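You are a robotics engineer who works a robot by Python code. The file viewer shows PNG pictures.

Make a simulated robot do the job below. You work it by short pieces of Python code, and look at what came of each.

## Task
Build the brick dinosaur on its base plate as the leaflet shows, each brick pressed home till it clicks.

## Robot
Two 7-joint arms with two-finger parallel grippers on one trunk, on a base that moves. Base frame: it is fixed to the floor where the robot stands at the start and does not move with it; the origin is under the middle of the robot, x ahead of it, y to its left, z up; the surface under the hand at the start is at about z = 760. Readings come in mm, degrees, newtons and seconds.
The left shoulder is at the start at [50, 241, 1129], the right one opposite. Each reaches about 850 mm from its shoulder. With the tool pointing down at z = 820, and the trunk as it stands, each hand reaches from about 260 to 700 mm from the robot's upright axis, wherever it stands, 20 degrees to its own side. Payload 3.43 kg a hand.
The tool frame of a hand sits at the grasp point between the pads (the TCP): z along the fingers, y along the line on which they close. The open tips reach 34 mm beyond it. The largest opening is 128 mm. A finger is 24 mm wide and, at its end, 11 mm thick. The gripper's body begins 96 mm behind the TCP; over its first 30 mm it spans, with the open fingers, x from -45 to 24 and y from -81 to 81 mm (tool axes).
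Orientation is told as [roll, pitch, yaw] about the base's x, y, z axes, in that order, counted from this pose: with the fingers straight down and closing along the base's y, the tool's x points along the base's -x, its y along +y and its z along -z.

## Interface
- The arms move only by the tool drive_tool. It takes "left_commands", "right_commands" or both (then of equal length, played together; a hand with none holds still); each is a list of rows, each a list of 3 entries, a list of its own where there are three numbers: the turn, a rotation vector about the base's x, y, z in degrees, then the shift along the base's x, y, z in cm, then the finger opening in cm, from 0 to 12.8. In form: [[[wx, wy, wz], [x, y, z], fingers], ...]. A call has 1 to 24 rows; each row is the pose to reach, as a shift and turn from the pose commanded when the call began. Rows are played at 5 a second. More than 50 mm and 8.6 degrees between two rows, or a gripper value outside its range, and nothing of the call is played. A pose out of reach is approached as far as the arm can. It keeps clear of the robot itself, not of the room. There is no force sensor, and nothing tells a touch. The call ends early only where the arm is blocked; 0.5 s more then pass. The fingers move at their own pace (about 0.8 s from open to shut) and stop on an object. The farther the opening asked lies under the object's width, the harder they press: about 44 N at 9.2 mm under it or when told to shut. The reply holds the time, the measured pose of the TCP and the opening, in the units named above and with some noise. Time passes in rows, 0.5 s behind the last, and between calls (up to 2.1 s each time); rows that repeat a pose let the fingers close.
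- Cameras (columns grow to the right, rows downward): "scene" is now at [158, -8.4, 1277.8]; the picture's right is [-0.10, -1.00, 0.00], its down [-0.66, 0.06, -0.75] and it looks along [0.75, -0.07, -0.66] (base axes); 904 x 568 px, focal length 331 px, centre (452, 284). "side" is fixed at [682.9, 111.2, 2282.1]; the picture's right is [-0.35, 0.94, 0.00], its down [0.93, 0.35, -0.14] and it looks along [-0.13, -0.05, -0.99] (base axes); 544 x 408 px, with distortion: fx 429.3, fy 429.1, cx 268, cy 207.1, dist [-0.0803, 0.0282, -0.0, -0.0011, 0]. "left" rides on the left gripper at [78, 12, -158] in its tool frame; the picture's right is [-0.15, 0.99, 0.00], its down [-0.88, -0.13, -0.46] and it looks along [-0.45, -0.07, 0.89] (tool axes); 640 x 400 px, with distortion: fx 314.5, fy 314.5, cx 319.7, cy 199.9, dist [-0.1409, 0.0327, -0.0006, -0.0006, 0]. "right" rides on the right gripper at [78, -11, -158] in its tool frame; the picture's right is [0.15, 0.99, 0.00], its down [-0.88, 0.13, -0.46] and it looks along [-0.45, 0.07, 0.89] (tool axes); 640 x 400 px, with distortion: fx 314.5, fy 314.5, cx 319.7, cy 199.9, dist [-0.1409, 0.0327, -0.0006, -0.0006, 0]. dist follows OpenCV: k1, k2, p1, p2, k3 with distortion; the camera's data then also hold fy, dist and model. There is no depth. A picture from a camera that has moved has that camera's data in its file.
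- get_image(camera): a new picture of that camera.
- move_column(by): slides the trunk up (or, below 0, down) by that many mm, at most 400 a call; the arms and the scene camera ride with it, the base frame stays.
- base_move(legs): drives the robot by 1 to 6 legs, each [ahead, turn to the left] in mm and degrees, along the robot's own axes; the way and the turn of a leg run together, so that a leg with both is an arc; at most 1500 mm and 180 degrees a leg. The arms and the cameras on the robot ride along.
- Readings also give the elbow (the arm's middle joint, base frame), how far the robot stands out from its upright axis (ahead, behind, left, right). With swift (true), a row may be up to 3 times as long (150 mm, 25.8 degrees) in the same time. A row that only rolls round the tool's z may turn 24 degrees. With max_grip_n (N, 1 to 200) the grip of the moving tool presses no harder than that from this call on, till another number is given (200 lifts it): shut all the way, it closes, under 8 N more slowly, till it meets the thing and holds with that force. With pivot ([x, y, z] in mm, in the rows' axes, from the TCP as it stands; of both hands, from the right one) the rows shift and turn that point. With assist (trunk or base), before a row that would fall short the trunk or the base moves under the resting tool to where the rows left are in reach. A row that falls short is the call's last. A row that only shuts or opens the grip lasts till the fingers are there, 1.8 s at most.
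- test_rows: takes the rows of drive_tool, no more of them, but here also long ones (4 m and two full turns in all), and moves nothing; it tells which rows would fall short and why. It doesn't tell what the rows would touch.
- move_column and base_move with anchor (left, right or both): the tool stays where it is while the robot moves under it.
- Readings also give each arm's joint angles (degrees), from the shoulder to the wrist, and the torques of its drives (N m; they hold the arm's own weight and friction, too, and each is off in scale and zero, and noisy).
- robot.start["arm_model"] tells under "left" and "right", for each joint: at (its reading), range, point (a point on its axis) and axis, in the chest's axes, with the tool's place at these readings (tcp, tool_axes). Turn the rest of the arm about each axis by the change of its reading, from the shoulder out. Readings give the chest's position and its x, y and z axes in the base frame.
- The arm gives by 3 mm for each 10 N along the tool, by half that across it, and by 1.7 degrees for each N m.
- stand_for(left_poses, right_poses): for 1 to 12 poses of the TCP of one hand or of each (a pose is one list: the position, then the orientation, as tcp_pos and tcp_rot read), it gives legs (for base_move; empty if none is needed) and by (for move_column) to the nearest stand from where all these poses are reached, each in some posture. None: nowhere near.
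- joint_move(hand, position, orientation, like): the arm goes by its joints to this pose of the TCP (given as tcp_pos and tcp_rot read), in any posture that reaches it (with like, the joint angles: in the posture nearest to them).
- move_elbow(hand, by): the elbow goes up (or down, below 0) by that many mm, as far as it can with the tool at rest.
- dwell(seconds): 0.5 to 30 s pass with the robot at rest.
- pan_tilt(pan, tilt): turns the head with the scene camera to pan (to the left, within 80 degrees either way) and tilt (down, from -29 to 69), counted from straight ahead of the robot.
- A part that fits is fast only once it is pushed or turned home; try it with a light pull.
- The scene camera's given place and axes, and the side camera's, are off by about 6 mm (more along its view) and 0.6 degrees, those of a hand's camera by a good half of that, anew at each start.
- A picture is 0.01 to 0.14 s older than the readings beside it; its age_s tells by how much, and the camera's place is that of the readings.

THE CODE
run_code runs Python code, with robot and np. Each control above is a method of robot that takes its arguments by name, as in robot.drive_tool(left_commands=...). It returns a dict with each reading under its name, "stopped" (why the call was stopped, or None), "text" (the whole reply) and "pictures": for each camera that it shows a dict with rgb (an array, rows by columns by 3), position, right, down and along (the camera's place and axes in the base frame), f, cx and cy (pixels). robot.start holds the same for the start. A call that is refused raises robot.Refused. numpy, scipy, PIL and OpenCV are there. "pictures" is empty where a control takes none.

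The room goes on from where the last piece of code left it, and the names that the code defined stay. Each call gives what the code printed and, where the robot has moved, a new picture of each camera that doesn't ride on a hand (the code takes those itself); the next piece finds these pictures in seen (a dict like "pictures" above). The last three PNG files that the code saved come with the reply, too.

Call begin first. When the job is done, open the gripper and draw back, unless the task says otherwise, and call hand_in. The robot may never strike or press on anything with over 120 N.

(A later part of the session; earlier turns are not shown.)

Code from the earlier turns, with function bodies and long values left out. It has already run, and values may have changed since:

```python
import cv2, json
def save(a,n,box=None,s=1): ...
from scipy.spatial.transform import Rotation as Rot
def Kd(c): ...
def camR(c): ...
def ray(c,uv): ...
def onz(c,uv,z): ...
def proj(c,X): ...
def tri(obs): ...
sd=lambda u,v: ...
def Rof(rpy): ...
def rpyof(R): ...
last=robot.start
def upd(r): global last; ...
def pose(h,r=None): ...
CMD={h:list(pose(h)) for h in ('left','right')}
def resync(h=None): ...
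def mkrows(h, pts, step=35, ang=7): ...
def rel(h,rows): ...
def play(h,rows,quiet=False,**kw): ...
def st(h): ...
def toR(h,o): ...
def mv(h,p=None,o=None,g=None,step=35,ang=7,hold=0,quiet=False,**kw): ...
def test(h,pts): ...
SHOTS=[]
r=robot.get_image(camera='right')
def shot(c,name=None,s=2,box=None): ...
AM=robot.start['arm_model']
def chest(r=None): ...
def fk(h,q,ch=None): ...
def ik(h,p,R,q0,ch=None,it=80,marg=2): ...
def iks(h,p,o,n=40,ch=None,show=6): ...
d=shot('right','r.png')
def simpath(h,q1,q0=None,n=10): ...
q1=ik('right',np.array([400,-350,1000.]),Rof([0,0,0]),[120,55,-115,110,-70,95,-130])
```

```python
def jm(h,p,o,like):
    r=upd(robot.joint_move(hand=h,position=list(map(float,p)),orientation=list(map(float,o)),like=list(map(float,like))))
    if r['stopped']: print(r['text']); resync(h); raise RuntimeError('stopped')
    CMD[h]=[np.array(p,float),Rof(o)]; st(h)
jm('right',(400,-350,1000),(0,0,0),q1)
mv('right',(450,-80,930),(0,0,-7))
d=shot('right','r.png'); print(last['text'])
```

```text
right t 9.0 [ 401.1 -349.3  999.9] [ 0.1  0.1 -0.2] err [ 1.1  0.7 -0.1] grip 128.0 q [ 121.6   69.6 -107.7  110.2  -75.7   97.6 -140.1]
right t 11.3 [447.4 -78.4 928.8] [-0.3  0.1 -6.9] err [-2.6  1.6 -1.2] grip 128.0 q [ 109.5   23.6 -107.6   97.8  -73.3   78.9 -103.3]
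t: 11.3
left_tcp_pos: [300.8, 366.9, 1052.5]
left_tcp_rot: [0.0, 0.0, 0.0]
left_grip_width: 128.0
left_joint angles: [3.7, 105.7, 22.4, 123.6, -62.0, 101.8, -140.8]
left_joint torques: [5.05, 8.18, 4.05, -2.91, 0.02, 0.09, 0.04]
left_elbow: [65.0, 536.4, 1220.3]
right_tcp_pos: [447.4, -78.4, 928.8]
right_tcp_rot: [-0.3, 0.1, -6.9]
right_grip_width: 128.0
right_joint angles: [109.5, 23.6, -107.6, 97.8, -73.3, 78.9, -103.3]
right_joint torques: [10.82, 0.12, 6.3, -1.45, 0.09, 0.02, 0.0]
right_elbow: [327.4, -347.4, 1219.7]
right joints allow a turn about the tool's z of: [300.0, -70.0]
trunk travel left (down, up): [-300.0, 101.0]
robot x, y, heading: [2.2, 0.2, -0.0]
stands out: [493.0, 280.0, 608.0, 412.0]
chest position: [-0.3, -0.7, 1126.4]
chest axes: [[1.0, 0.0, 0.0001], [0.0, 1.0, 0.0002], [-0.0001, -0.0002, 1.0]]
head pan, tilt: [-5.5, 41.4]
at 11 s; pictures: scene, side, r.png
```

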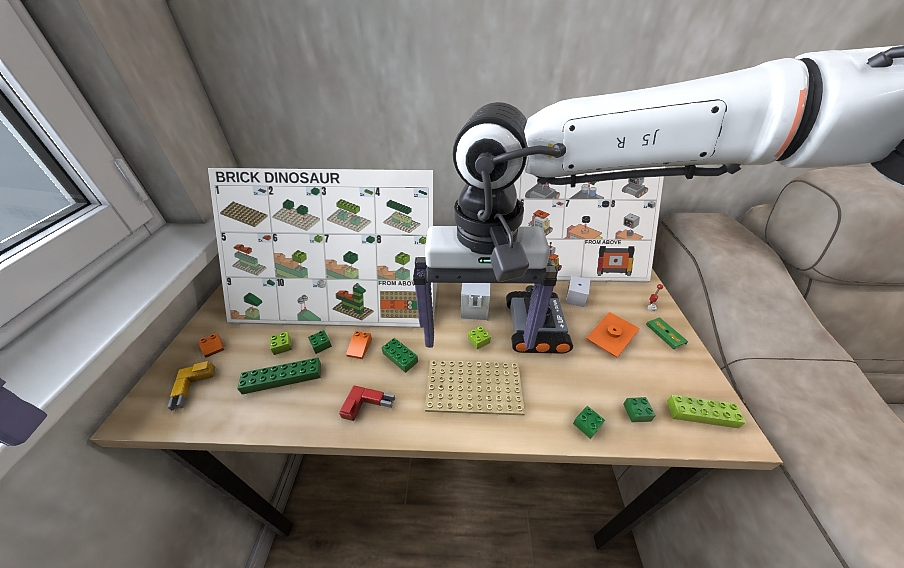

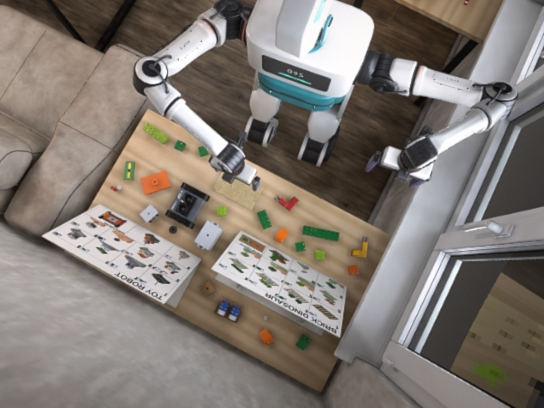

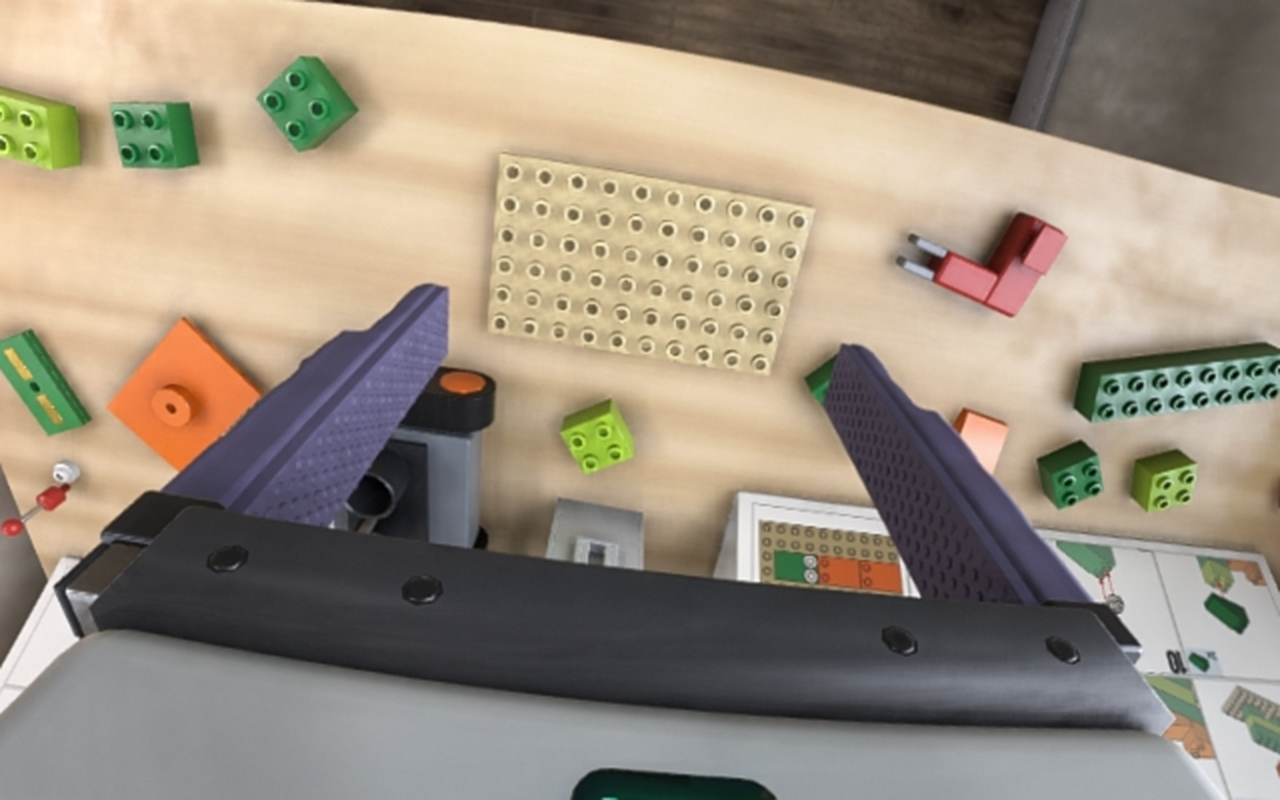

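```python
BL=np.array([649.4,394.4,776]);BR=np.array([597.8,-17.6,776]);TL=np.array([795.5,376,1034])
ex=BR-BL;LW=np.linalg.norm(ex);ex/=LW;ey=TL-BL;ey-=ex*(ey@ex);LH=np.linalg.norm(ey);ey/=LH;nn=np.cross(ex,ey);print(LW,LH,nn)
def rectleaf(d,u0,u1,v0,v1,s=4):
    U,V=np.meshgrid(np.arange(u0,u1,1/s),np.arange(v1,v0,-1/s))
    X=BL+U[...,None]*ex+V[...,None]*ey
    uv=proj(d,X.reshape(-1,3)).reshape(*U.shape,2).astype(np.float32)
    return cv2.remap(d['rgb'],uv[...,0],uv[...,1],cv2.INTER_CUBIC)
def lookleaf(u,v,dist=250,yaw=-7):
    o=(0,-47,yaw);R=Rof(o);dirn=R@np.array([-np.sin(np.radians(13)),0,np.cos(np.radians(13))])
    c=BL+u*ex+v*ey-dist*dirn
    p=c+R@np.array([-78,11,158.])
    tips=[p+R@np.array([x,y,34.]) for x in(-12,12) for y in (-75,75)]
    print('tcp',p,'tip clearance',[round((t-BL)@nn) for t in tips],'z',min(t[2] for t in tips))
    return p,o
p,o=lookleaf(320,60); test('right',[((450,-20,980),(0,-20,-7)),(p,o)])
p2,o2=lookleaf(320,190); p3,o3=lookleaf(130,190,yaw=10); p4,o4=lookleaf(130,60,yaw=10)
test('right',[((450,-20,980),(0,-20,-7)),(p,o),(p2,o2),(p3,o3),(p4,o4)])
```

```text
415.21868936742237 297.0652449359781 [-0.86  0.11  0.5 ]
tcp [593.08  89.92 902.4 ] tip clearance [42, 43, 48, 48] z 870.4354238271936
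every row is in reach
tcp [ 657.03   81.91 1015.3 ] tip clearance [42, 43, 48, 48] z 983.3399139072377
tcp [ 677.76  256.24 1015.3 ] tip clearance [26, 64, 30, 69] z 983.3399139072377
tcp [613.81 264.25 902.4 ] tip clearance [26, 64, 30, 69] z 870.4354238271936
right hand would fall short: row 4, 5 (row 4: the arm would meet the robot's body; short by 150.0 mm and 15.0 degrees; no clear posture reaches the last pose from here; with assist the robot looks for a place from which the rows are in reach)
at 11 s; pictures: scene, side
```

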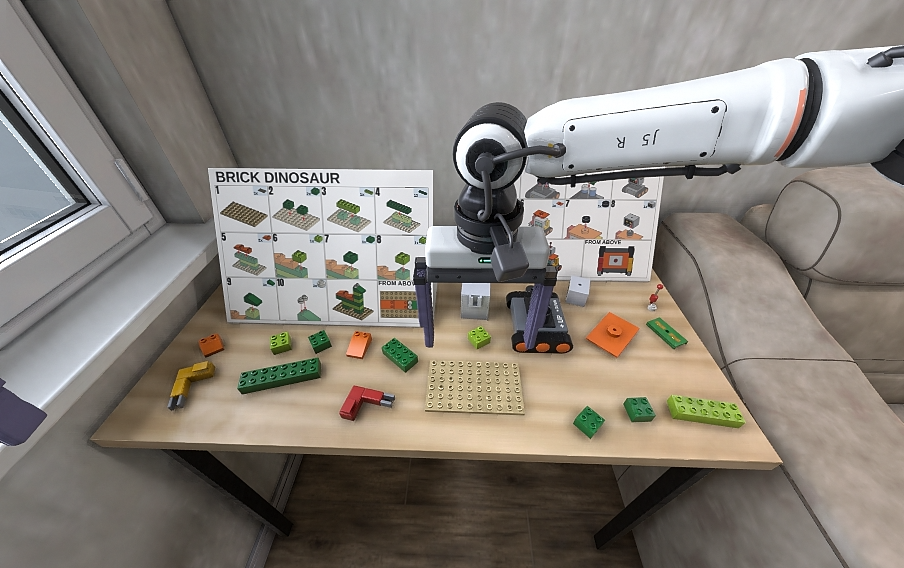

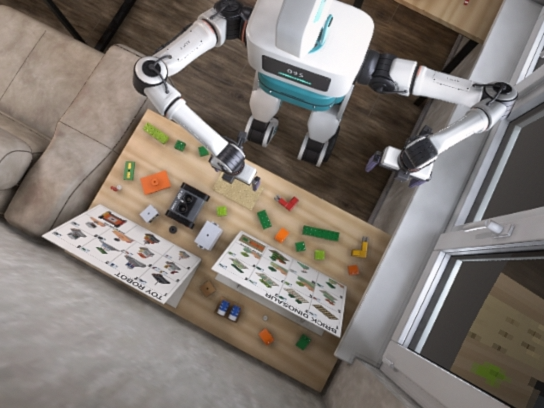

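```python
mv('right',(450,-20,980),(0,-20,-7),quiet=True)
mv('right',p,o); d1=shot('right')
mv('right',p2,o2); d2=shot('right')
save(rectleaf(d1,190,430,-10,170,5),'a.png'); save(rectleaf(d2,190,430,100,280,5),'b.png')
p3,o3=lookleaf(150,190,dist=275,yaw=25); test('right',[(p3,o3)])
p4,o4=lookleaf(150,70,dist=275,yaw=25); test('right',[(p3,o3),(p4,o4)])
```

```text
right t 13.9 [594.6  89.8 902.8] [ -0.3 -46.9  -6.9] err [ 1.52 -0.12  0.4 ] grip 128.0 q [ 104.4  -14.4 -121.    71.7 -115.    67.3  -74.4]
right t 15.1 [ 656.9   81.3 1016.7] [ -0.1 -46.7  -7. ] err [-0.13 -0.61  1.4 ] grip 128.0 q [ 110.1  -13.2 -113.5   55.9 -105.    67.6  -96.8]
tcp [ 656.66  214.5  1027.8 ] tip clearance [33, 102, 36, 106] z 995.8399139072376
right hand would fall short: row 1 (row 1: the arm would meet the robot's body; short by 34.0 mm and 8.0 degrees; no clear posture reaches the last pose from here; it does with the base 100.0 mm ahead and 0.0 to the left; it does with the tool turned by [11.0, -7.0, 8.0] degrees about the base axes; with assist the robot looks for a place from which the rows are in reach)
tcp [597.64 221.89 923.58] tip clearance [33, 102, 36, 106] z 891.6203846025816
right hand would fall short: row 1, 2 (row 1: the arm would meet the robot's body; short by 34.0 mm and 8.0 degrees; another posture of the arm reaches the last pose; with assist the robot looks for a place from which the rows are in reach)
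at 15 s; pictures: scene, side, a.png, b.png
```

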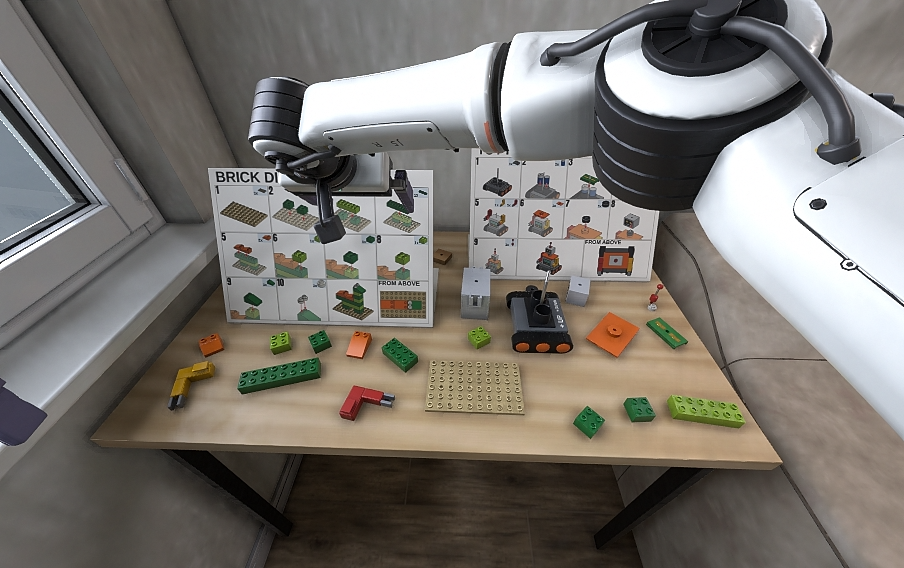

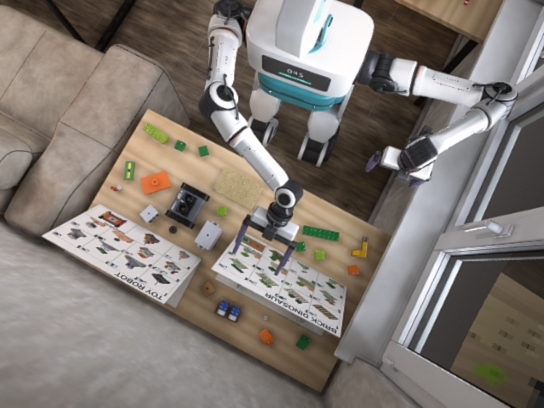

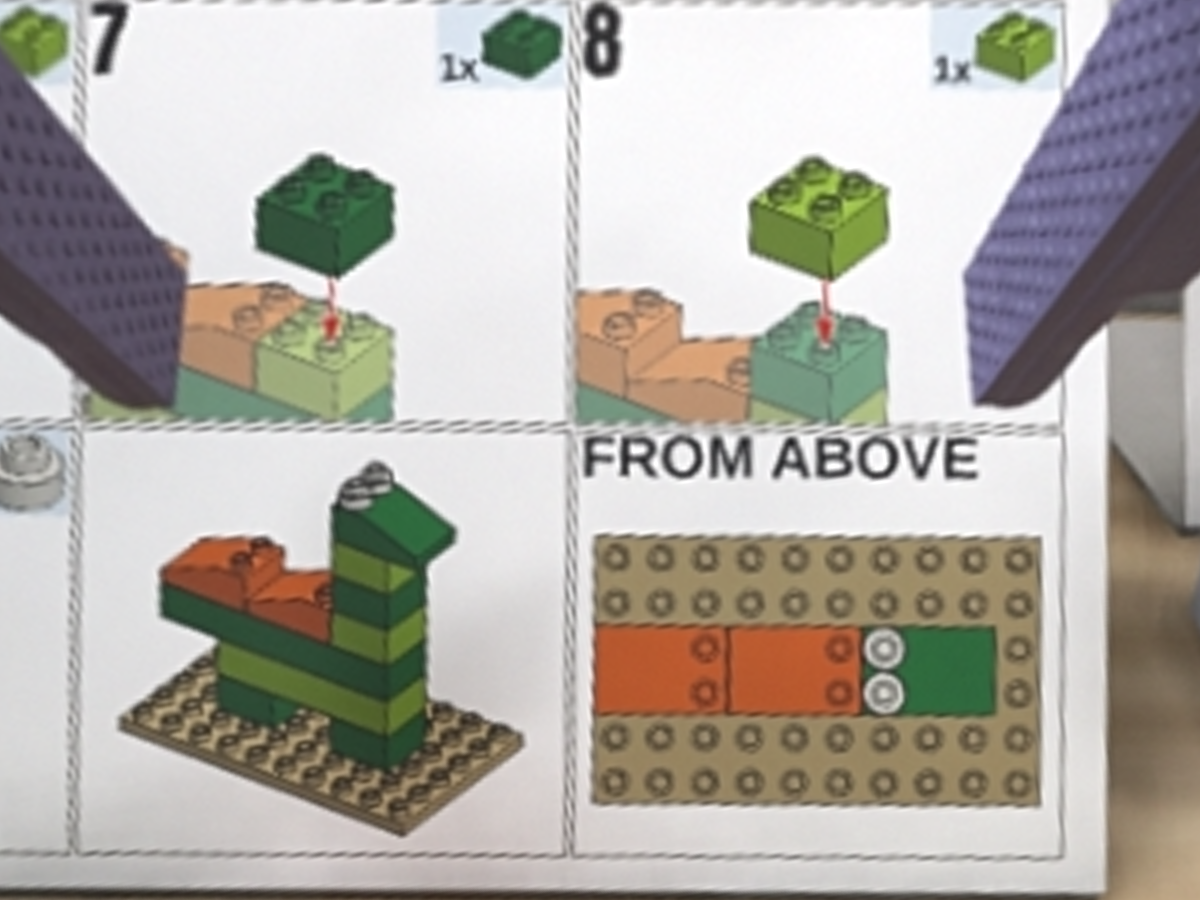

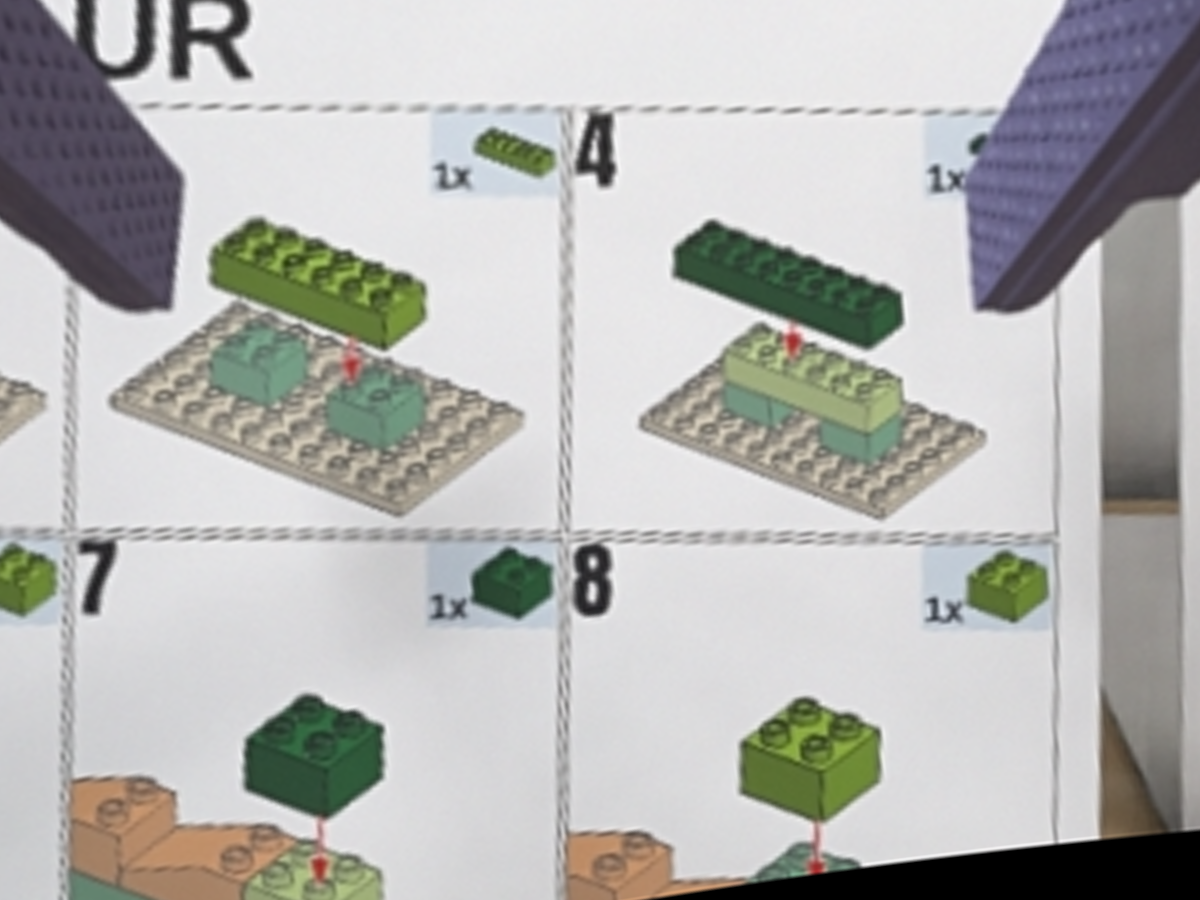

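```python
p3,o3=lookleaf(170,190,dist=285,yaw=22); r=test('right',[(p3,o3)])
p4,o4=lookleaf(170,70,dist=285,yaw=22); r=test('right',[(p3,o3),(p4,o4)])
if 'every row' in r['text']:
    mv('right',p3,o3); d3=shot('right'); mv('right',p4,o4); d4=shot('right')
    save(rectleaf(d3,-10,240,80,280,5),'a.png'); save(rectleaf(d4,-10,240,-10,180,5),'b.png')
else:
    save(rectleaf(d2,-10,240,80,280,5),'a.png'); save(rectleaf(d1,-10,240,-10,180,5),'b.png')
```

```text
tcp [ 645.22  194.97 1032.8 ] tip clearance [45, 109, 49, 113] z 1000.8399139072376
every row is in reach
tcp [586.2  202.36 928.58] tip clearance [45, 109, 49, 113] z 896.6203846025816
every row is in reach
right t 17.0 [ 643.1  195.8 1032.7] [ -0.2 -46.7  22.1] err [-2.12  0.83 -0.1 ] grip 128.0 q [ 100.9  -17.6  -94.2   46.4 -112.1   58.7 -128.7]
right t 18.2 [585.6 201.1 929.2] [ -0.3 -46.8  21.9] err [-0.6  -1.26  0.62] grip 128.0 q [  91.2  -13.8 -101.3   65.2 -129.4   59.1 -106.6]
at 18 s; pictures: scene, side, a.png, b.png
```

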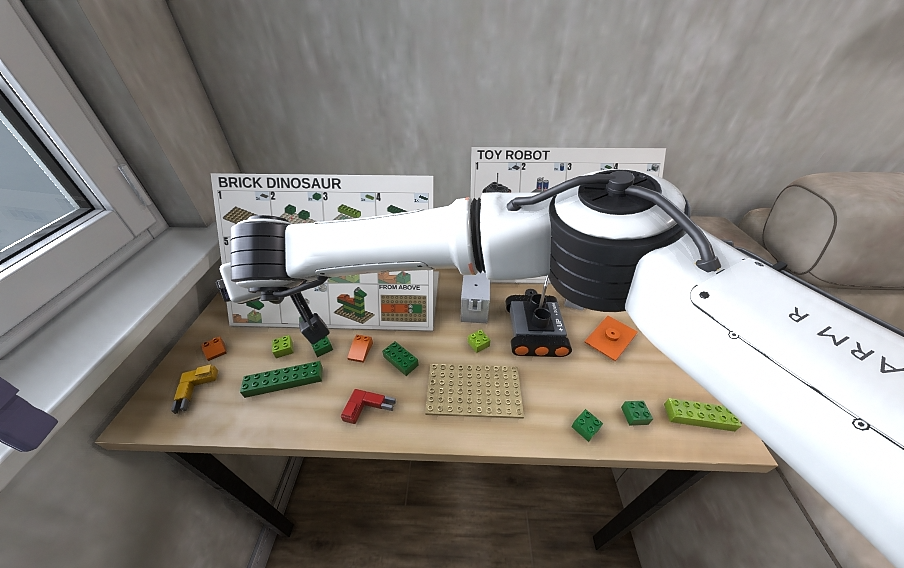

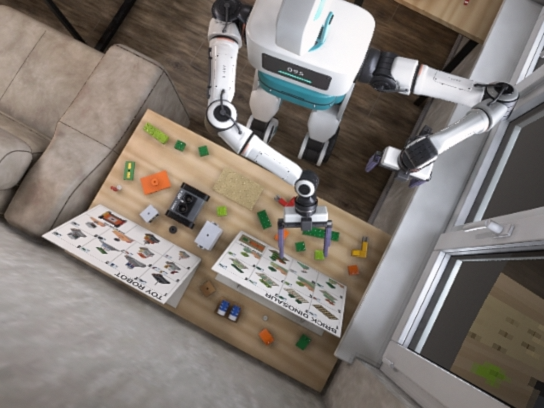

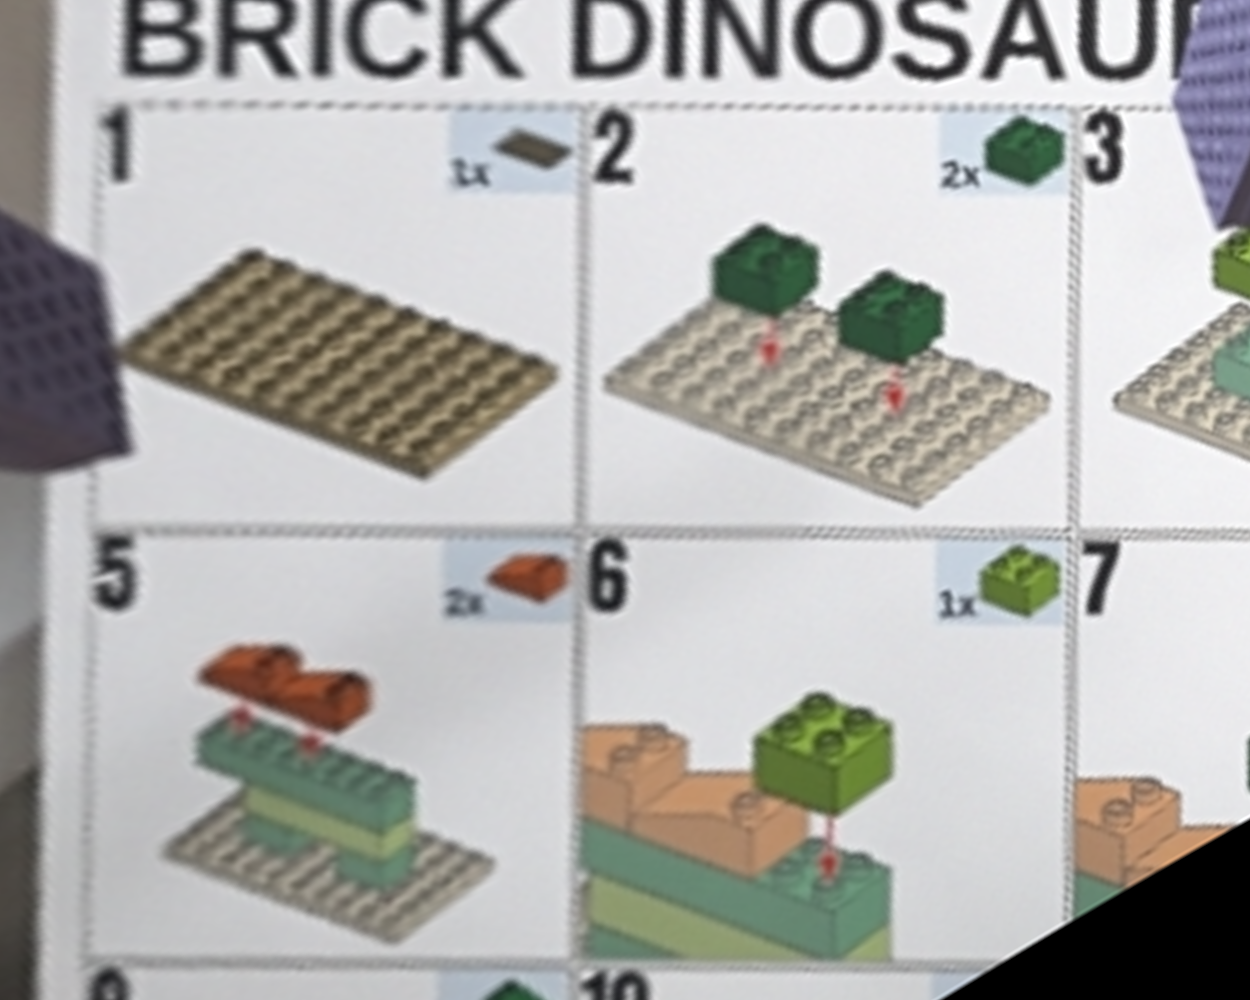

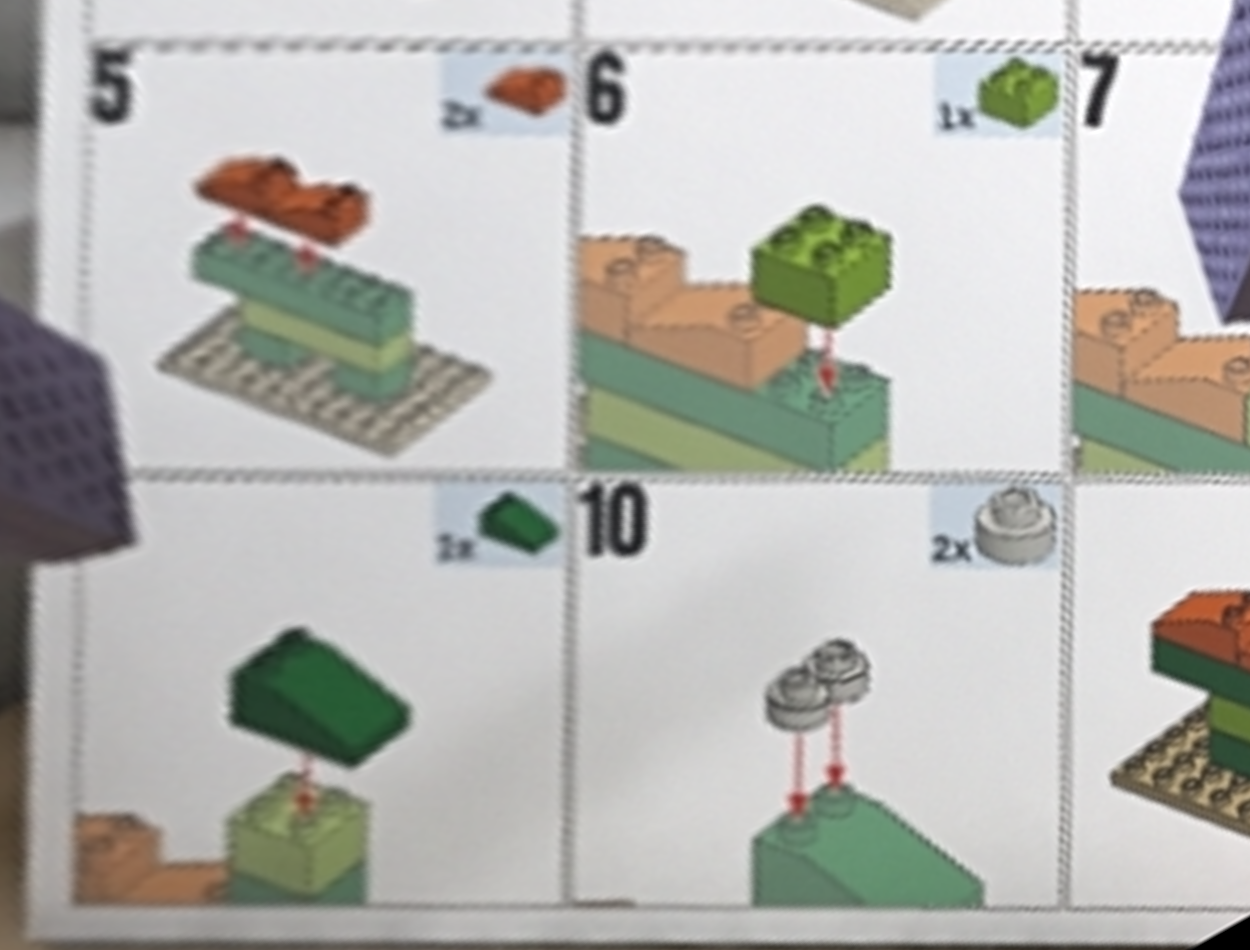

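```python
mv('right',(500,50,950),(0,-25,0),quiet=True)
mv('right',(470,-80,880),(0,0,-7),quiet=True)
CALR=[]
for p,o in [((470,-80,870),(0,0,-7)),((470,-80,825),(0,0,-7)),((470,-80,830),(0,0,-52)),((470,-80,825),(0,0,-97)),((470,-80,875),(0,0,-97))]:
    mv('right',p,o,hold=3); CALR.append(shot('right'))
save(CALR[1]['rgb'],'a.png',s=2);save(CALR[3]['rgb'],'b.png',s=2);save(CALR[3]['rgb'],'c.png',(240,80,400,200),s=8)
for d in CALR:
    p,R=pose('right',d['r']); print(R.T@(d['position']-p),Rot.from_matrix(R.T@camR(d)).as_rotvec(degrees=True))
```

```text
right t 22.2 [470.3 -79.5 872.3] [-0.2  0.1 -6.9] err [0.3 0.5 2.3] grip 128.0 q [  88.    24.2  -92.7   92.4  -92.    86.8 -104.9]
right t 23.3 [470.5 -80.3 823.7] [-0.2  0.1 -6.9] err [ 0.5 -0.3 -1.3] grip 128.0 q [  83.6   23.5  -95.3   90.6  -96.    82.5 -105.4]
right t 25.4 [469.3 -79.9 830.1] [ -0.2   0.  -52.3] err [-0.7  0.1  0.1] grip 128.0 q [ 82.8  23.7 -93.2  90.8 -96.6  84.2 -60.2]
right t 27.5 [469.7 -80.1 824.7] [  0.1  -0.1 -97. ] err [-0.3 -0.1 -0.3] grip 128.0 q [ 80.9  23.8 -91.7  91.  -98.6  84.9 -15.3]
right t 28.6 [469.8 -79.7 875.6] [  0.1  -0.1 -96.9] err [-0.2  0.3  0.6] grip 128.0 q [ 85.4  24.4 -88.6  92.7 -94.4  89.8 -14.8]
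[  78.03  -11.47 -157.52] [-22.32 -19.3   79.89]
[  76.88  -10.13 -160.13] [-22.31 -19.16  79.88]
[  76.75  -10.24 -158.97] [-22.35 -19.22  79.84]
[  78.86  -12.46 -157.96] [-22.34 -19.33  79.85]
[  78.49  -11.37 -158.76] [-22.39 -19.22  79.98]
at 29 s; pictures: scene, side, a.png, b.png, c.png
```

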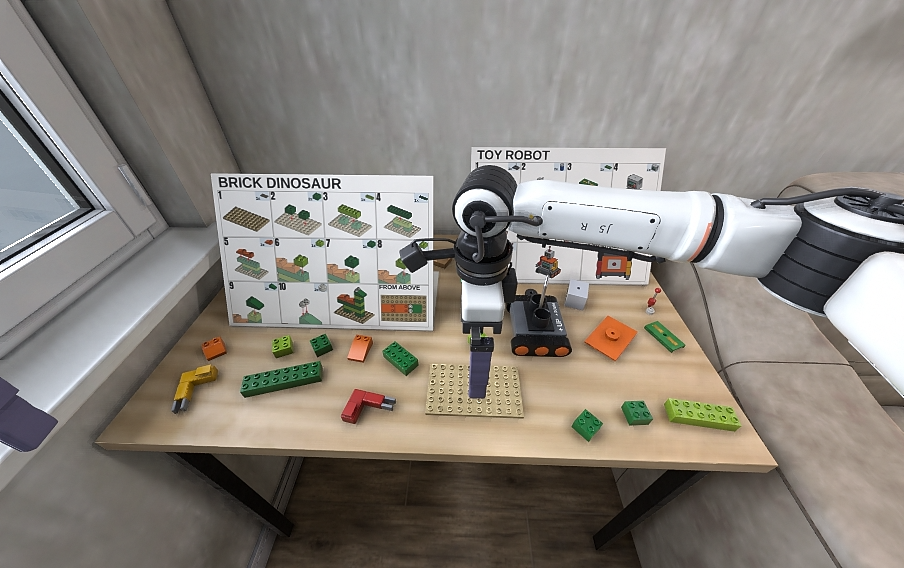

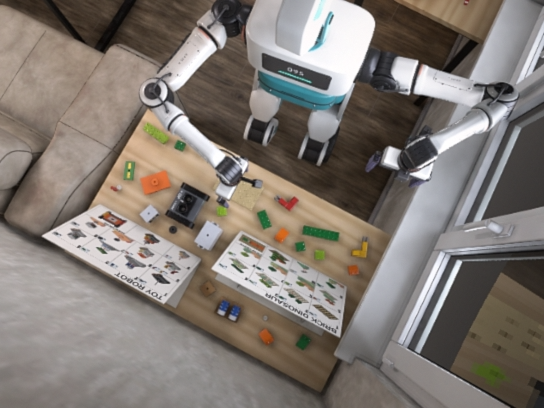

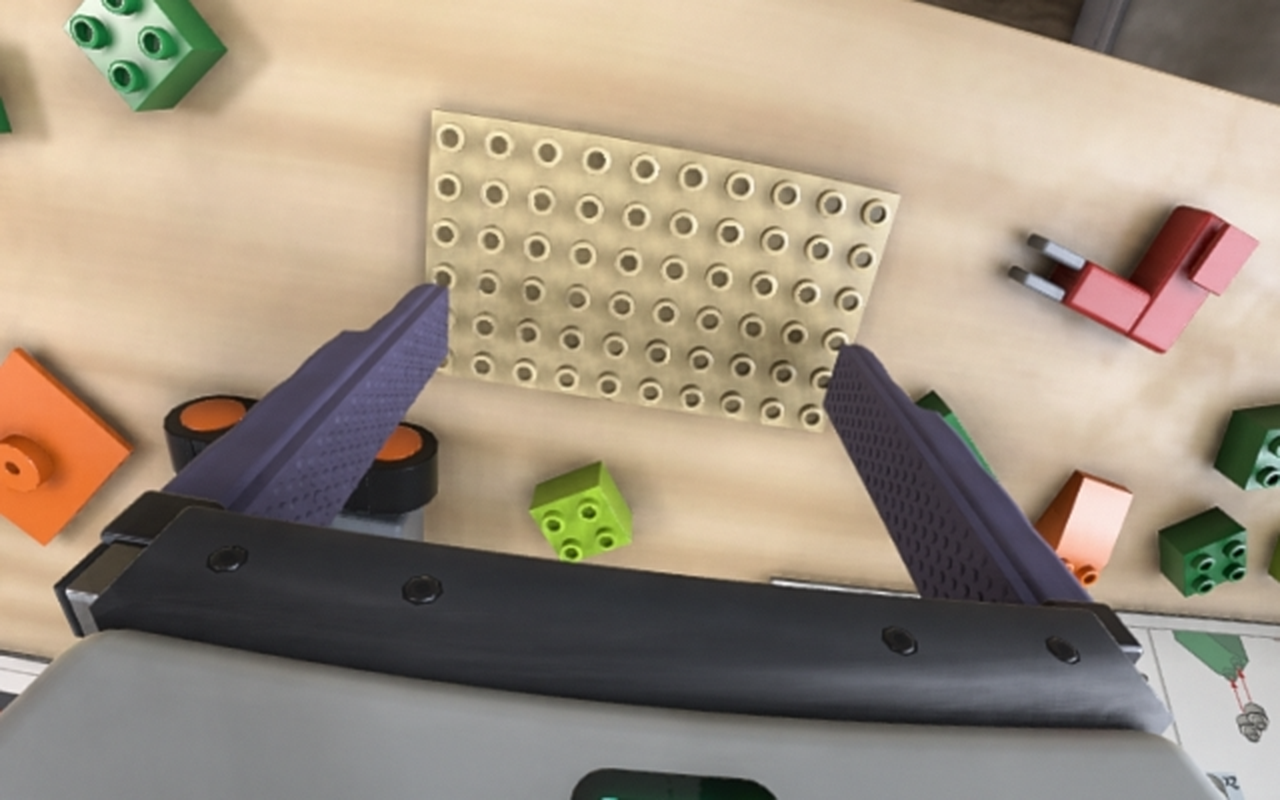

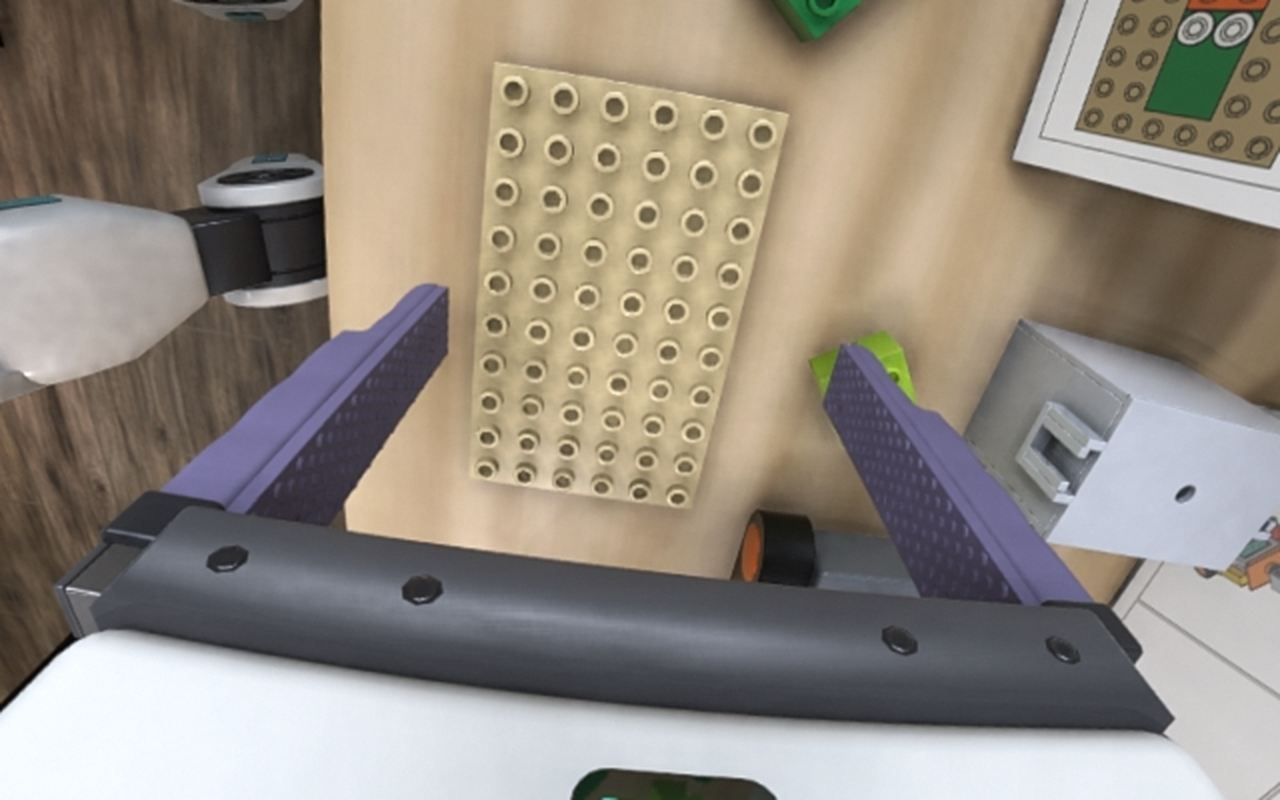

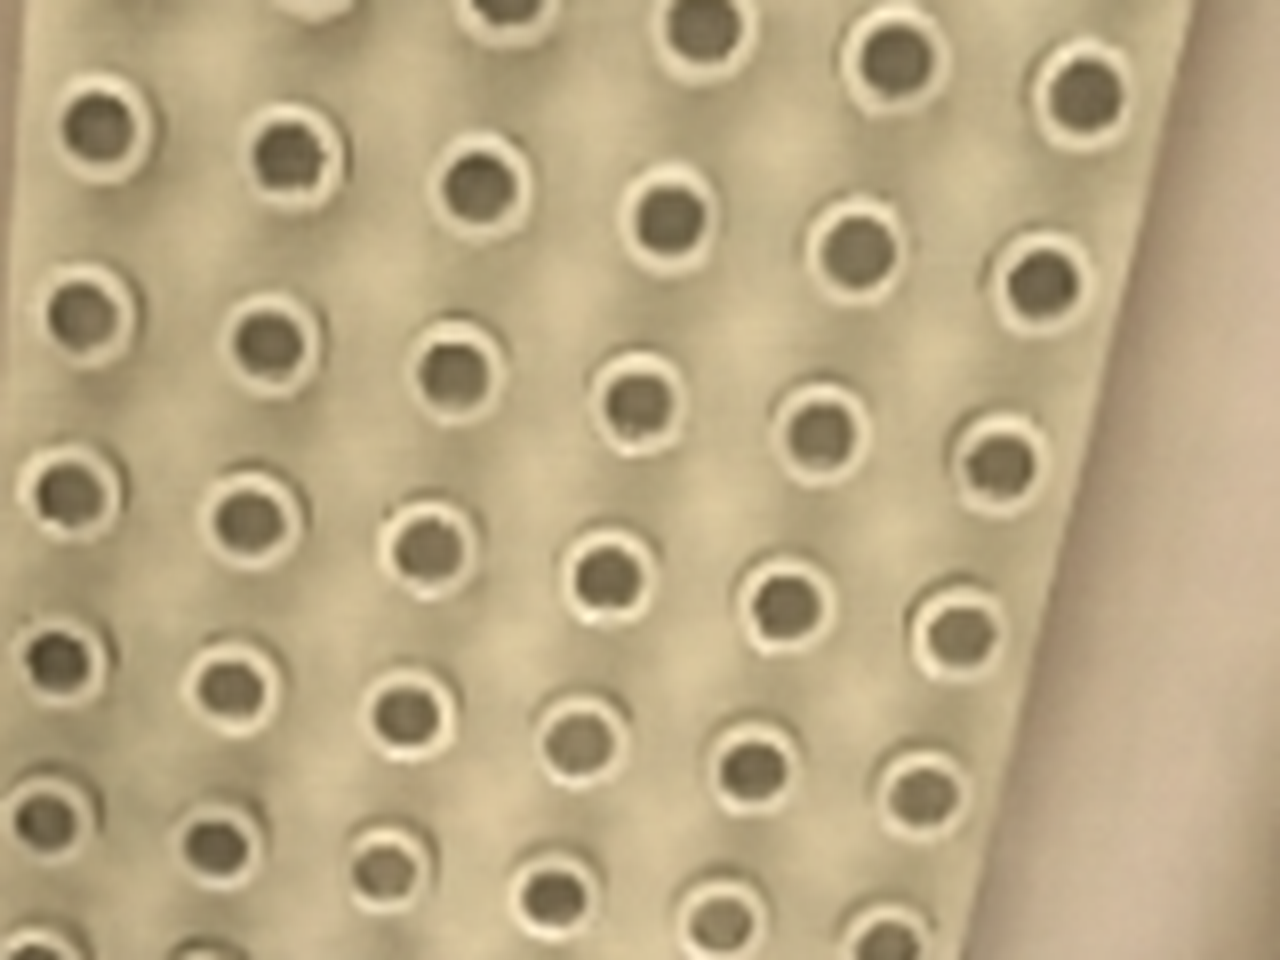

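```python
for p,o in [((470,-80,850),(18,0,-97)),((470,-80,850),(-18,0,-97)),((470,-80,850),(0,18,-97)),((470,-100,840),(0,0,-140)),((470,-80,840),(0,0,-175)),((470,-80,840),(0,0,-97)),((470,-80,840),(0,0,-30)),((470,-80,840),(0,0,35))]:
    mv('right',p,o,hold=3); CALR.append(shot('right'))
from scipy.optimize import least_squares
from scipy import ndimage as ndi
def rect(d,c,half,s=6,yaw=0,R=None):
    # top view about point c; image x = local x, image y = local y
    g=np.arange(-half,half+1e-6,1/s);U,V=np.meshgrid(g,g)
    R=Rot.from_euler('z',yaw,degrees=True).as_matrix() if R is None else R
    X=np.array(c)+U[...,None]*R[:,0]+V[...,None]*R[:,1]
    uv=proj(d,X.reshape(-1,3)).reshape(*U.shape,2).astype(np.float32)
    return cv2.remap(d['rgb'],uv[...,0],uv[...,1],cv2.INTER_CUBIC),X
def findstud(d,c,srch=4,R=None,rin=2.9,rout=4.4):
    s=5;im,X=rect(d,c,srch+5,s,R=R)
    g=np.log(im.astype(np.float32).mean(2)+10)
    k=np.arange(-5*s,5*s+1)/s;r=np.hypot(*np.meshgrid(k,k))
    inn=np.clip((rin-r)*s+.5,0,1);ring=np.clip((rout-r)*s+.5,0,1)-inn
    T=(ring/ring.sum()-inn/inn.sum()).astype(np.float32)
    m=cv2.matchTemplate(g,T,cv2.TM_CCORR); n=cv2.matchTemplate(g,T,cv2.TM_CCOEFF_NORMED)
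    j,i=np.unravel_index(m.argmax(),m.shape)
    if min(i,j)==0 or max(i,j)==m.shape[0]-1: return None,None,0
    di=.5*(m[j,i-1]-m[j,i+1])/(m[j,i-1]-2*m[j,i]+m[j,i+1]);dj=.5*(m[j-1,i]-m[j+1,i])/(m[j-1,i]-2*m[j,i]+m[j+1,i])
    p=X[j+5*s,i+5*s]+di*(X[0,1]-X[0,0])+dj*(X[1,0]-X[0,0])
    return p,proj(d,p)[0],n[j,i]
d=CALR[3]
cs=onz(d,np.array([(514,91),(762,133),(677,497),(486,469)])/2-.25,769); print(cs)
# plate frame: u along the long side toward the head (about -y), v across (about +x)
def Rz(a): return Rot.from_euler('z',a,degrees=True).as_matrix()
GRID=np.array([[(i-4.5)*16,(j-2.5)*16,0] for i in range(10) for j in range(6)])
c0=cs.mean(0);u=(cs[2]+cs[3]-cs[0]-cs[1]);a0=np.degrees(np.arctan2(u[1],u[0]));print(c0,a0,np.linalg.norm(u)/18)
```

```text
right t 29.9 [470.  -80.5 849.4] [ 18.1   0.2 -97. ] err [ 0.  -0.5 -0.6] grip 128.0 q [  84.1   27.2  -95.1  108.1 -115.6   83.9    0.4]
right t 31.8 [470.1 -79.2 851.2] [-18.2   0.1 -96.9] err [0.1 0.8 1.2] grip 128.0 q [ 81.1  17.8 -87.3  71.1 -82.2  96.3 -29.4]
right t 33.3 [470.2 -79.2 851.3] [  0.   18.2 -97.3] err [0.2 0.8 1.3] grip 128.0 q [ 76.3  36.4 -83.5  99.4 -94.6  73.3 -21.4]
right t 35.4 [ 470.9 -100.1  840.9] [   0.2   -0.2 -140.1] err [ 0.9 -0.1  0.9] grip 128.0 q [ 81.6  27.3 -89.2  93.5 -97.8  87.5  26.3]
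right t 37.1 [469.8 -80.7 838.9] [   0.    -0.2 -175. ] err [-0.2 -0.7 -1.1] grip 128.0 q [ 80.2  24.2 -87.6  91.7 -98.9  88.7  62.4]
right t 40.2 [468.9 -81.2 839.5] [  0.2  -0.2 -97. ] err [-1.1 -1.2 -0.5] grip 128.0 q [ 82.2  24.2 -90.2  91.9 -97.4  86.9 -15.2]
right t 42.9 [469.6 -79.3 839.5] [  0.1   0.1 -29.9] err [-0.4  0.7 -0.5] grip 128.0 q [ 83.4  24.1 -92.7  91.6 -96.1  84.7 -82.1]
right t 45.6 [470.4 -80.2 839.6] [ 0.2 -0.1 35.1] err [ 0.4 -0.2 -0.4] grip 128.0 q [  84.5   24.1  -94.    91.4  -95.    83.8 -147.2]
[[ 427.28   -1.68  769.  ]
 [ 506.41  -12.4   769.  ]
 [ 486.32 -154.9   769.  ]
 [ 407.61 -143.23  769.  ]]
[456.91 -78.06 769.  ] -97.96802744815615 15.93454637682634
at 46 s; pictures: scene, side
```

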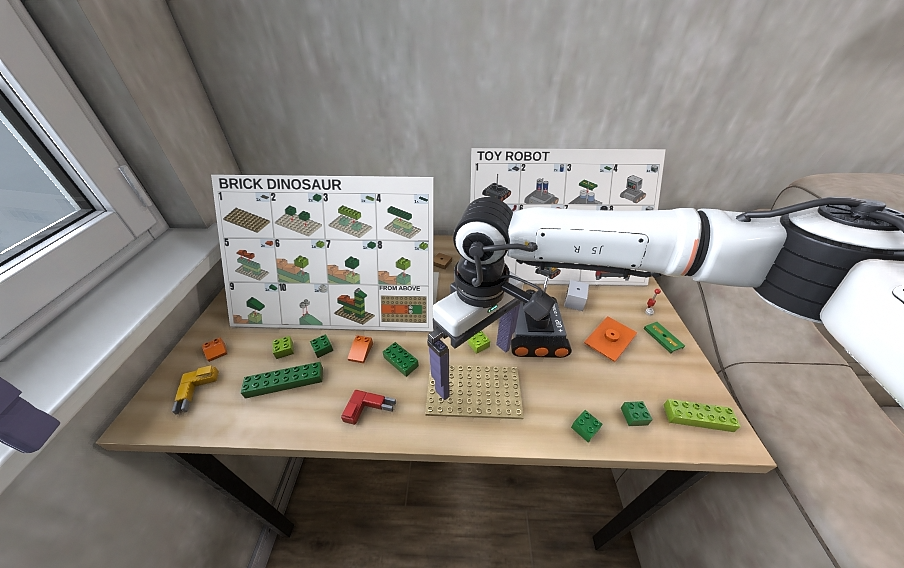

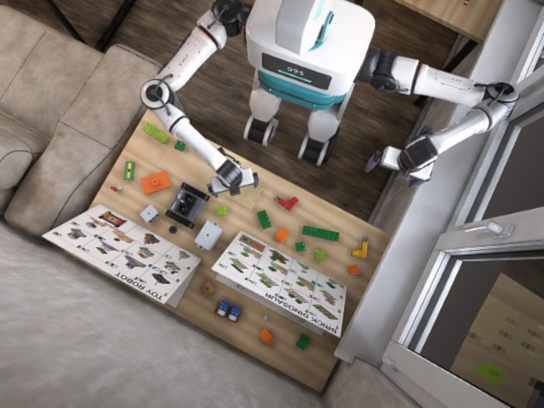

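```python
def detect_grid(d,c0,a0,srch=6.5):
    X=c0+GRID@Rz(a0).T;out=[]
    for k,x in enumerate(X):
        uv=proj(d,x)[0]
        if not(8<uv[0]<632 and 8<uv[1]<392): continue
        p,uv,n=findstud(d,x,srch)
        if n>.6: out.append((k,uv,p-x))
    off=np.median([o[2] for o in out],0)
    return [o for o in out if np.linalg.norm(o[2]-off)<2]
OB=[detect_grid(d,c0,a0) for d in CALR]
def corr(d,x):
    e=dict(d);R=camR(d);e['position']=np.array(d['position'])+R@x[:3];R=R@Rot.from_rotvec(x[3:6],degrees=True).as_matrix()
    e['right'],e['down'],e['along']=R.T;return e
def handeye(CAL,OB,c0,a0):
    def res(x):
        X=x[6:9]+x[10]/16*GRID@Rz(x[9]).T
        return np.concatenate([(proj(corr(d,x),X[[o[0] for o in ob]])-np.array([o[1] for o in ob])).ravel() for d,ob in zip(CAL,OB)])
    s=least_squares(res,np.r_[np.zeros(6),c0,a0,16],loss='soft_l1',f_scale=.5);x=s.x
    print('x',x,'rms',np.sqrt(np.mean(s.fun**2)))
    X=x[6:9]+x[10]/16*GRID@Rz(x[9]).T
    for d,ob in zip(CAL,OB):
        e=onz(corr(d,x),[o[1] for o in ob],x[8])-X[[o[0] for o in ob]]
        print(len(ob),e.mean(0)[:2],e.std(0)[:2])
    return x
xr=handeye(CALR,OB,c0,a0)
for d in CALR:
    p,R=d['cmd']['right']; print(R.T@(d['position']-p),Rot.from_matrix(R.T@camR(d)).as_rotvec(degrees=True))
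```

```text
x [ -2.58  -1.79  -7.16  -0.67   0.46  -1.55 456.49 -78.61 770.96 -96.5   16.41] rms 0.7188847289785896
60 [ 0.27 -0.53] [0.1  0.23]
56 [0.73 0.31] [0.17 0.21]
57 [ 0.19 -0.74] [0.15 0.2 ]
60 [-1.55  0.27] [0.12 0.14]
60 [-0.01  0.44] [0.1  0.09]
58 [ 0.35 -0.32] [0.13 0.19]
60 [0.12 0.02] [0.19 0.26]
60 [-0.15 -0.3 ] [0.17 0.24]
60 [ 0.11 -0.01] [0.11 0.18]
57 [0.79 0.19] [0.08 0.1 ]
60 [-0.3  -0.23] [0.11 0.25]
59 [0.22 1.04] [0.09 0.07]
58 [-1.    0.02] [0.1  0.18]
[  77.5   -10.52 -160.  ] [-22.1  -19.34  79.76]
[  76.06   -9.94 -159.  ] [-22.08 -19.2   79.75]
[  77.31   -9.78 -159.1 ] [-22.15 -19.43  80.09]
[  79.    -13.02 -157.5 ] [-22.49 -19.34  79.85]
[  79.02  -12.02 -159.2 ] [-22.55 -19.21  79.89]
[  76.88  -10.82 -157.66] [-22.24 -19.1   80.04]
[  77.8   -11.48 -157.98] [-22.2  -19.44  79.76]
[  78.15  -11.58 -158.4 ] [-22.13 -19.19  80.2 ]
[  79.39  -10.92 -159.7 ] [-22.59 -19.17  79.94]
[  78.8   -11.48 -157.9 ] [-22.4  -19.28  79.89]
[  78.25  -11.72 -159.1 ] [-22.53 -19.32  79.84]
[  78.78  -10.15 -159.  ] [-22.41 -19.11  79.87]
[  78.16  -11.2  -159.3 ] [-22.53 -19.13  80.07]
at 46 s; pictures: none, as the robot has not moved
```

```python
def pnp(d,X,uv):
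    def res(x): return (proj(corr(d,x),X)-uv).ravel()
    s=least_squares(res,np.zeros(6),loss='soft_l1',f_scale=.3)
    return corr(d,s.x),np.sqrt(np.mean(s.fun**2))
def he2(h,CAL,OB,c0,a0,src='cmd',scale=False):
    X=c0+GRID@Rz(a0).T;PN=[]
    for d,ob in zip(CAL,OB):
        e,rms=pnp(d,X[[o[0] for o in ob]],np.array([o[1] for o in ob]))
        PN.append((Rz(a0).T@(e['position']-c0),Rz(a0).T@camR(e),rms))
    T=[d['cmd'][h] if src=='cmd' else pose(h,d['r']) for d in CAL]
    Rm0=T[0][1].T@camR(CAL[0]);tm0=T[0][1].T@(CAL[0]['position']-T[0][0])
    def res(x,full=False):
        tm=x[:3];Rm=Rm0@Rot.from_rotvec(x[3:6],degrees=True).as_matrix();Rp=Rot.from_rotvec([x[10],x[11],0],degrees=True).as_matrix()@Rz(x[9]);sc=x[12] if scale else 1
        out=[]
        for (pc,Rc,_),(p,R) in zip(PN,T):
            Rt=Rp@Rc@Rm.T;pt=x[6:9]+sc*Rp@pc-Rt@tm
            out.append(np.r_[pt+Rt[:,2]*50-p-R[:,2]*50,Rot.from_matrix(Rt@R.T).as_rotvec(degrees=True)])
        out=np.array(out)
        if full: return out,tm,Rm
        return np.r_[(out*[1,1,1,2,2,2]).ravel(),x[10:12]*5,(x[12]-1)*1e-3]
    s=least_squares(res,np.r_[tm0,0,0,0,c0,a0,0,0,1]);out,tm,Rm=res(s.x,True)
    print(src,'x',s.x,s.x[12]*16);print(np.c_[out,[p[2] for p in PN]]);print('std',out.std(0))
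    return tm,Rm,s.x
tm,Rm,x=he2('right',CALR,OB,c0,a0)
_=he2('right',CALR,OB,c0,a0,scale=True)
_=he2('right',CALR,OB,c0,a0,src='meas')
print(Rm.T)
```

```text
cmd x [  78.94  -11.02 -158.13   -0.35   -0.26    0.12  456.8   -78.61  769.96  -98.16    0.05   -0.01    1.  ] 16.0
[[-0.39  0.15  1.4  -0.25  0.13  0.14  0.06]
 [ 0.52 -0.05 -0.67 -0.18  0.01  0.13  0.07]
 [ 0.46  0.02 -0.28 -0.03  0.15 -0.21  0.06]
 [-0.1   0.24 -0.68 -0.16 -0.06 -0.02  0.07]
 [-0.05 -0.04  0.27 -0.1  -0.16  0.06  0.07]
 [-0.67 -0.87 -0.91  0.16 -0.01 -0.04  0.06]
 [-0.18  0.49  0.33  0.06  0.17  0.12  0.05]
 [-0.11  0.37  0.39  0.09 -0.05 -0.18  0.06]
 [ 0.71 -0.07  0.47 -0.14 -0.04 -0.02  0.06]
 [-0.01 -0.33 -0.51  0.06  0.07 -0.03  0.07]
 [-0.01 -0.53 -0.07 -0.08 -0.04  0.08  0.06]
 [-0.49  0.47 -0.06  0.21 -0.07  0.08  0.06]
 [ 0.34  0.15  0.34  0.07  0.05 -0.09  0.06]]
std [0.39 0.38 0.6  0.14 0.09 0.11]
cmd x [  76.92  -10.8  -154.2    -0.35   -0.26    0.12  457.11  -78.69  771.98  -98.16    0.05   -0.01    0.97] 15.59003874406513
[[-0.41  0.15  0.7  -0.25  0.13  0.14  0.06]
 [ 0.48 -0.05 -0.16 -0.18  0.01  0.13  0.07]
 [ 0.46  0.01  0.09 -0.03  0.15 -0.21  0.06]
 [-0.08  0.17 -0.17 -0.16 -0.06 -0.02  0.07]
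 [-0.03 -0.1  -0.53 -0.1  -0.16  0.06  0.07]
 [-0.6  -0.91 -1.01  0.16 -0.01 -0.04  0.06]
 [-0.2   0.42  0.16  0.06  0.17  0.12  0.05]
 [-0.08  0.34  0.23  0.09 -0.05 -0.18  0.06]
 [ 0.69  0.35  0.57 -0.14 -0.04 -0.02  0.06]
 [-0.04 -0.43 -0.39  0.06  0.07 -0.03  0.07]
 [ 0.02 -0.57  0.04 -0.08 -0.04  0.08  0.06]
 [-0.48  0.46  0.05  0.21 -0.07  0.08  0.06]
 [ 0.26  0.15  0.44  0.07  0.05 -0.09  0.06]]
std [0.37 0.4  0.45 0.14 0.09 0.11]
meas x [  78.88  -10.82 -159.83   -0.22   -0.43   -0.07  456.72  -78.72  771.78  -98.17    0.02    0.04    1.  ] 16.0
[[-0.69 -0.26 -0.78 -0.04  0.05  0.03  0.06]
 [-0.02  0.32  0.75  0.03 -0.07  0.02  0.07]
 [ 1.19 -0.02 -0.26  0.1  -0.    0.08  0.06]
 [ 0.06  0.38 -0.26 -0.09  0.02 -0.03  0.07]
 [ 0.06 -0.26 -0.21 -0.03 -0.08 -0.05  0.07]
 [-0.29 -0.62 -0.14 -0.06  0.11 -0.04  0.06]
 [-0.68 -0.36 -0.71 -0.1  -0.03  0.01  0.05]
 [-0.37 -0.1  -0.75 -0.14 -0.03  0.1   0.06]
 [-0.18  0.2  -0.3   0.06 -0.05  0.07  0.06]
 [ 0.36  0.27  0.71 -0.01 -0.08 -0.04  0.07]
 [ 0.9   0.83  0.55  0.11  0.13  0.07  0.06]
 [-0.18 -0.4   0.56  0.09 -0.09 -0.02  0.06]
 [-0.16  0.03  0.86 -0.14  0.1  -0.2   0.06]]
std [0.53 0.38 0.58 0.09 0.07 0.08]
[[ 0.15  0.99  0.01]
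 [-0.88  0.13 -0.46]
 [-0.46  0.06  0.89]]
at 46 s; pictures: none, as the robot has not moved
```

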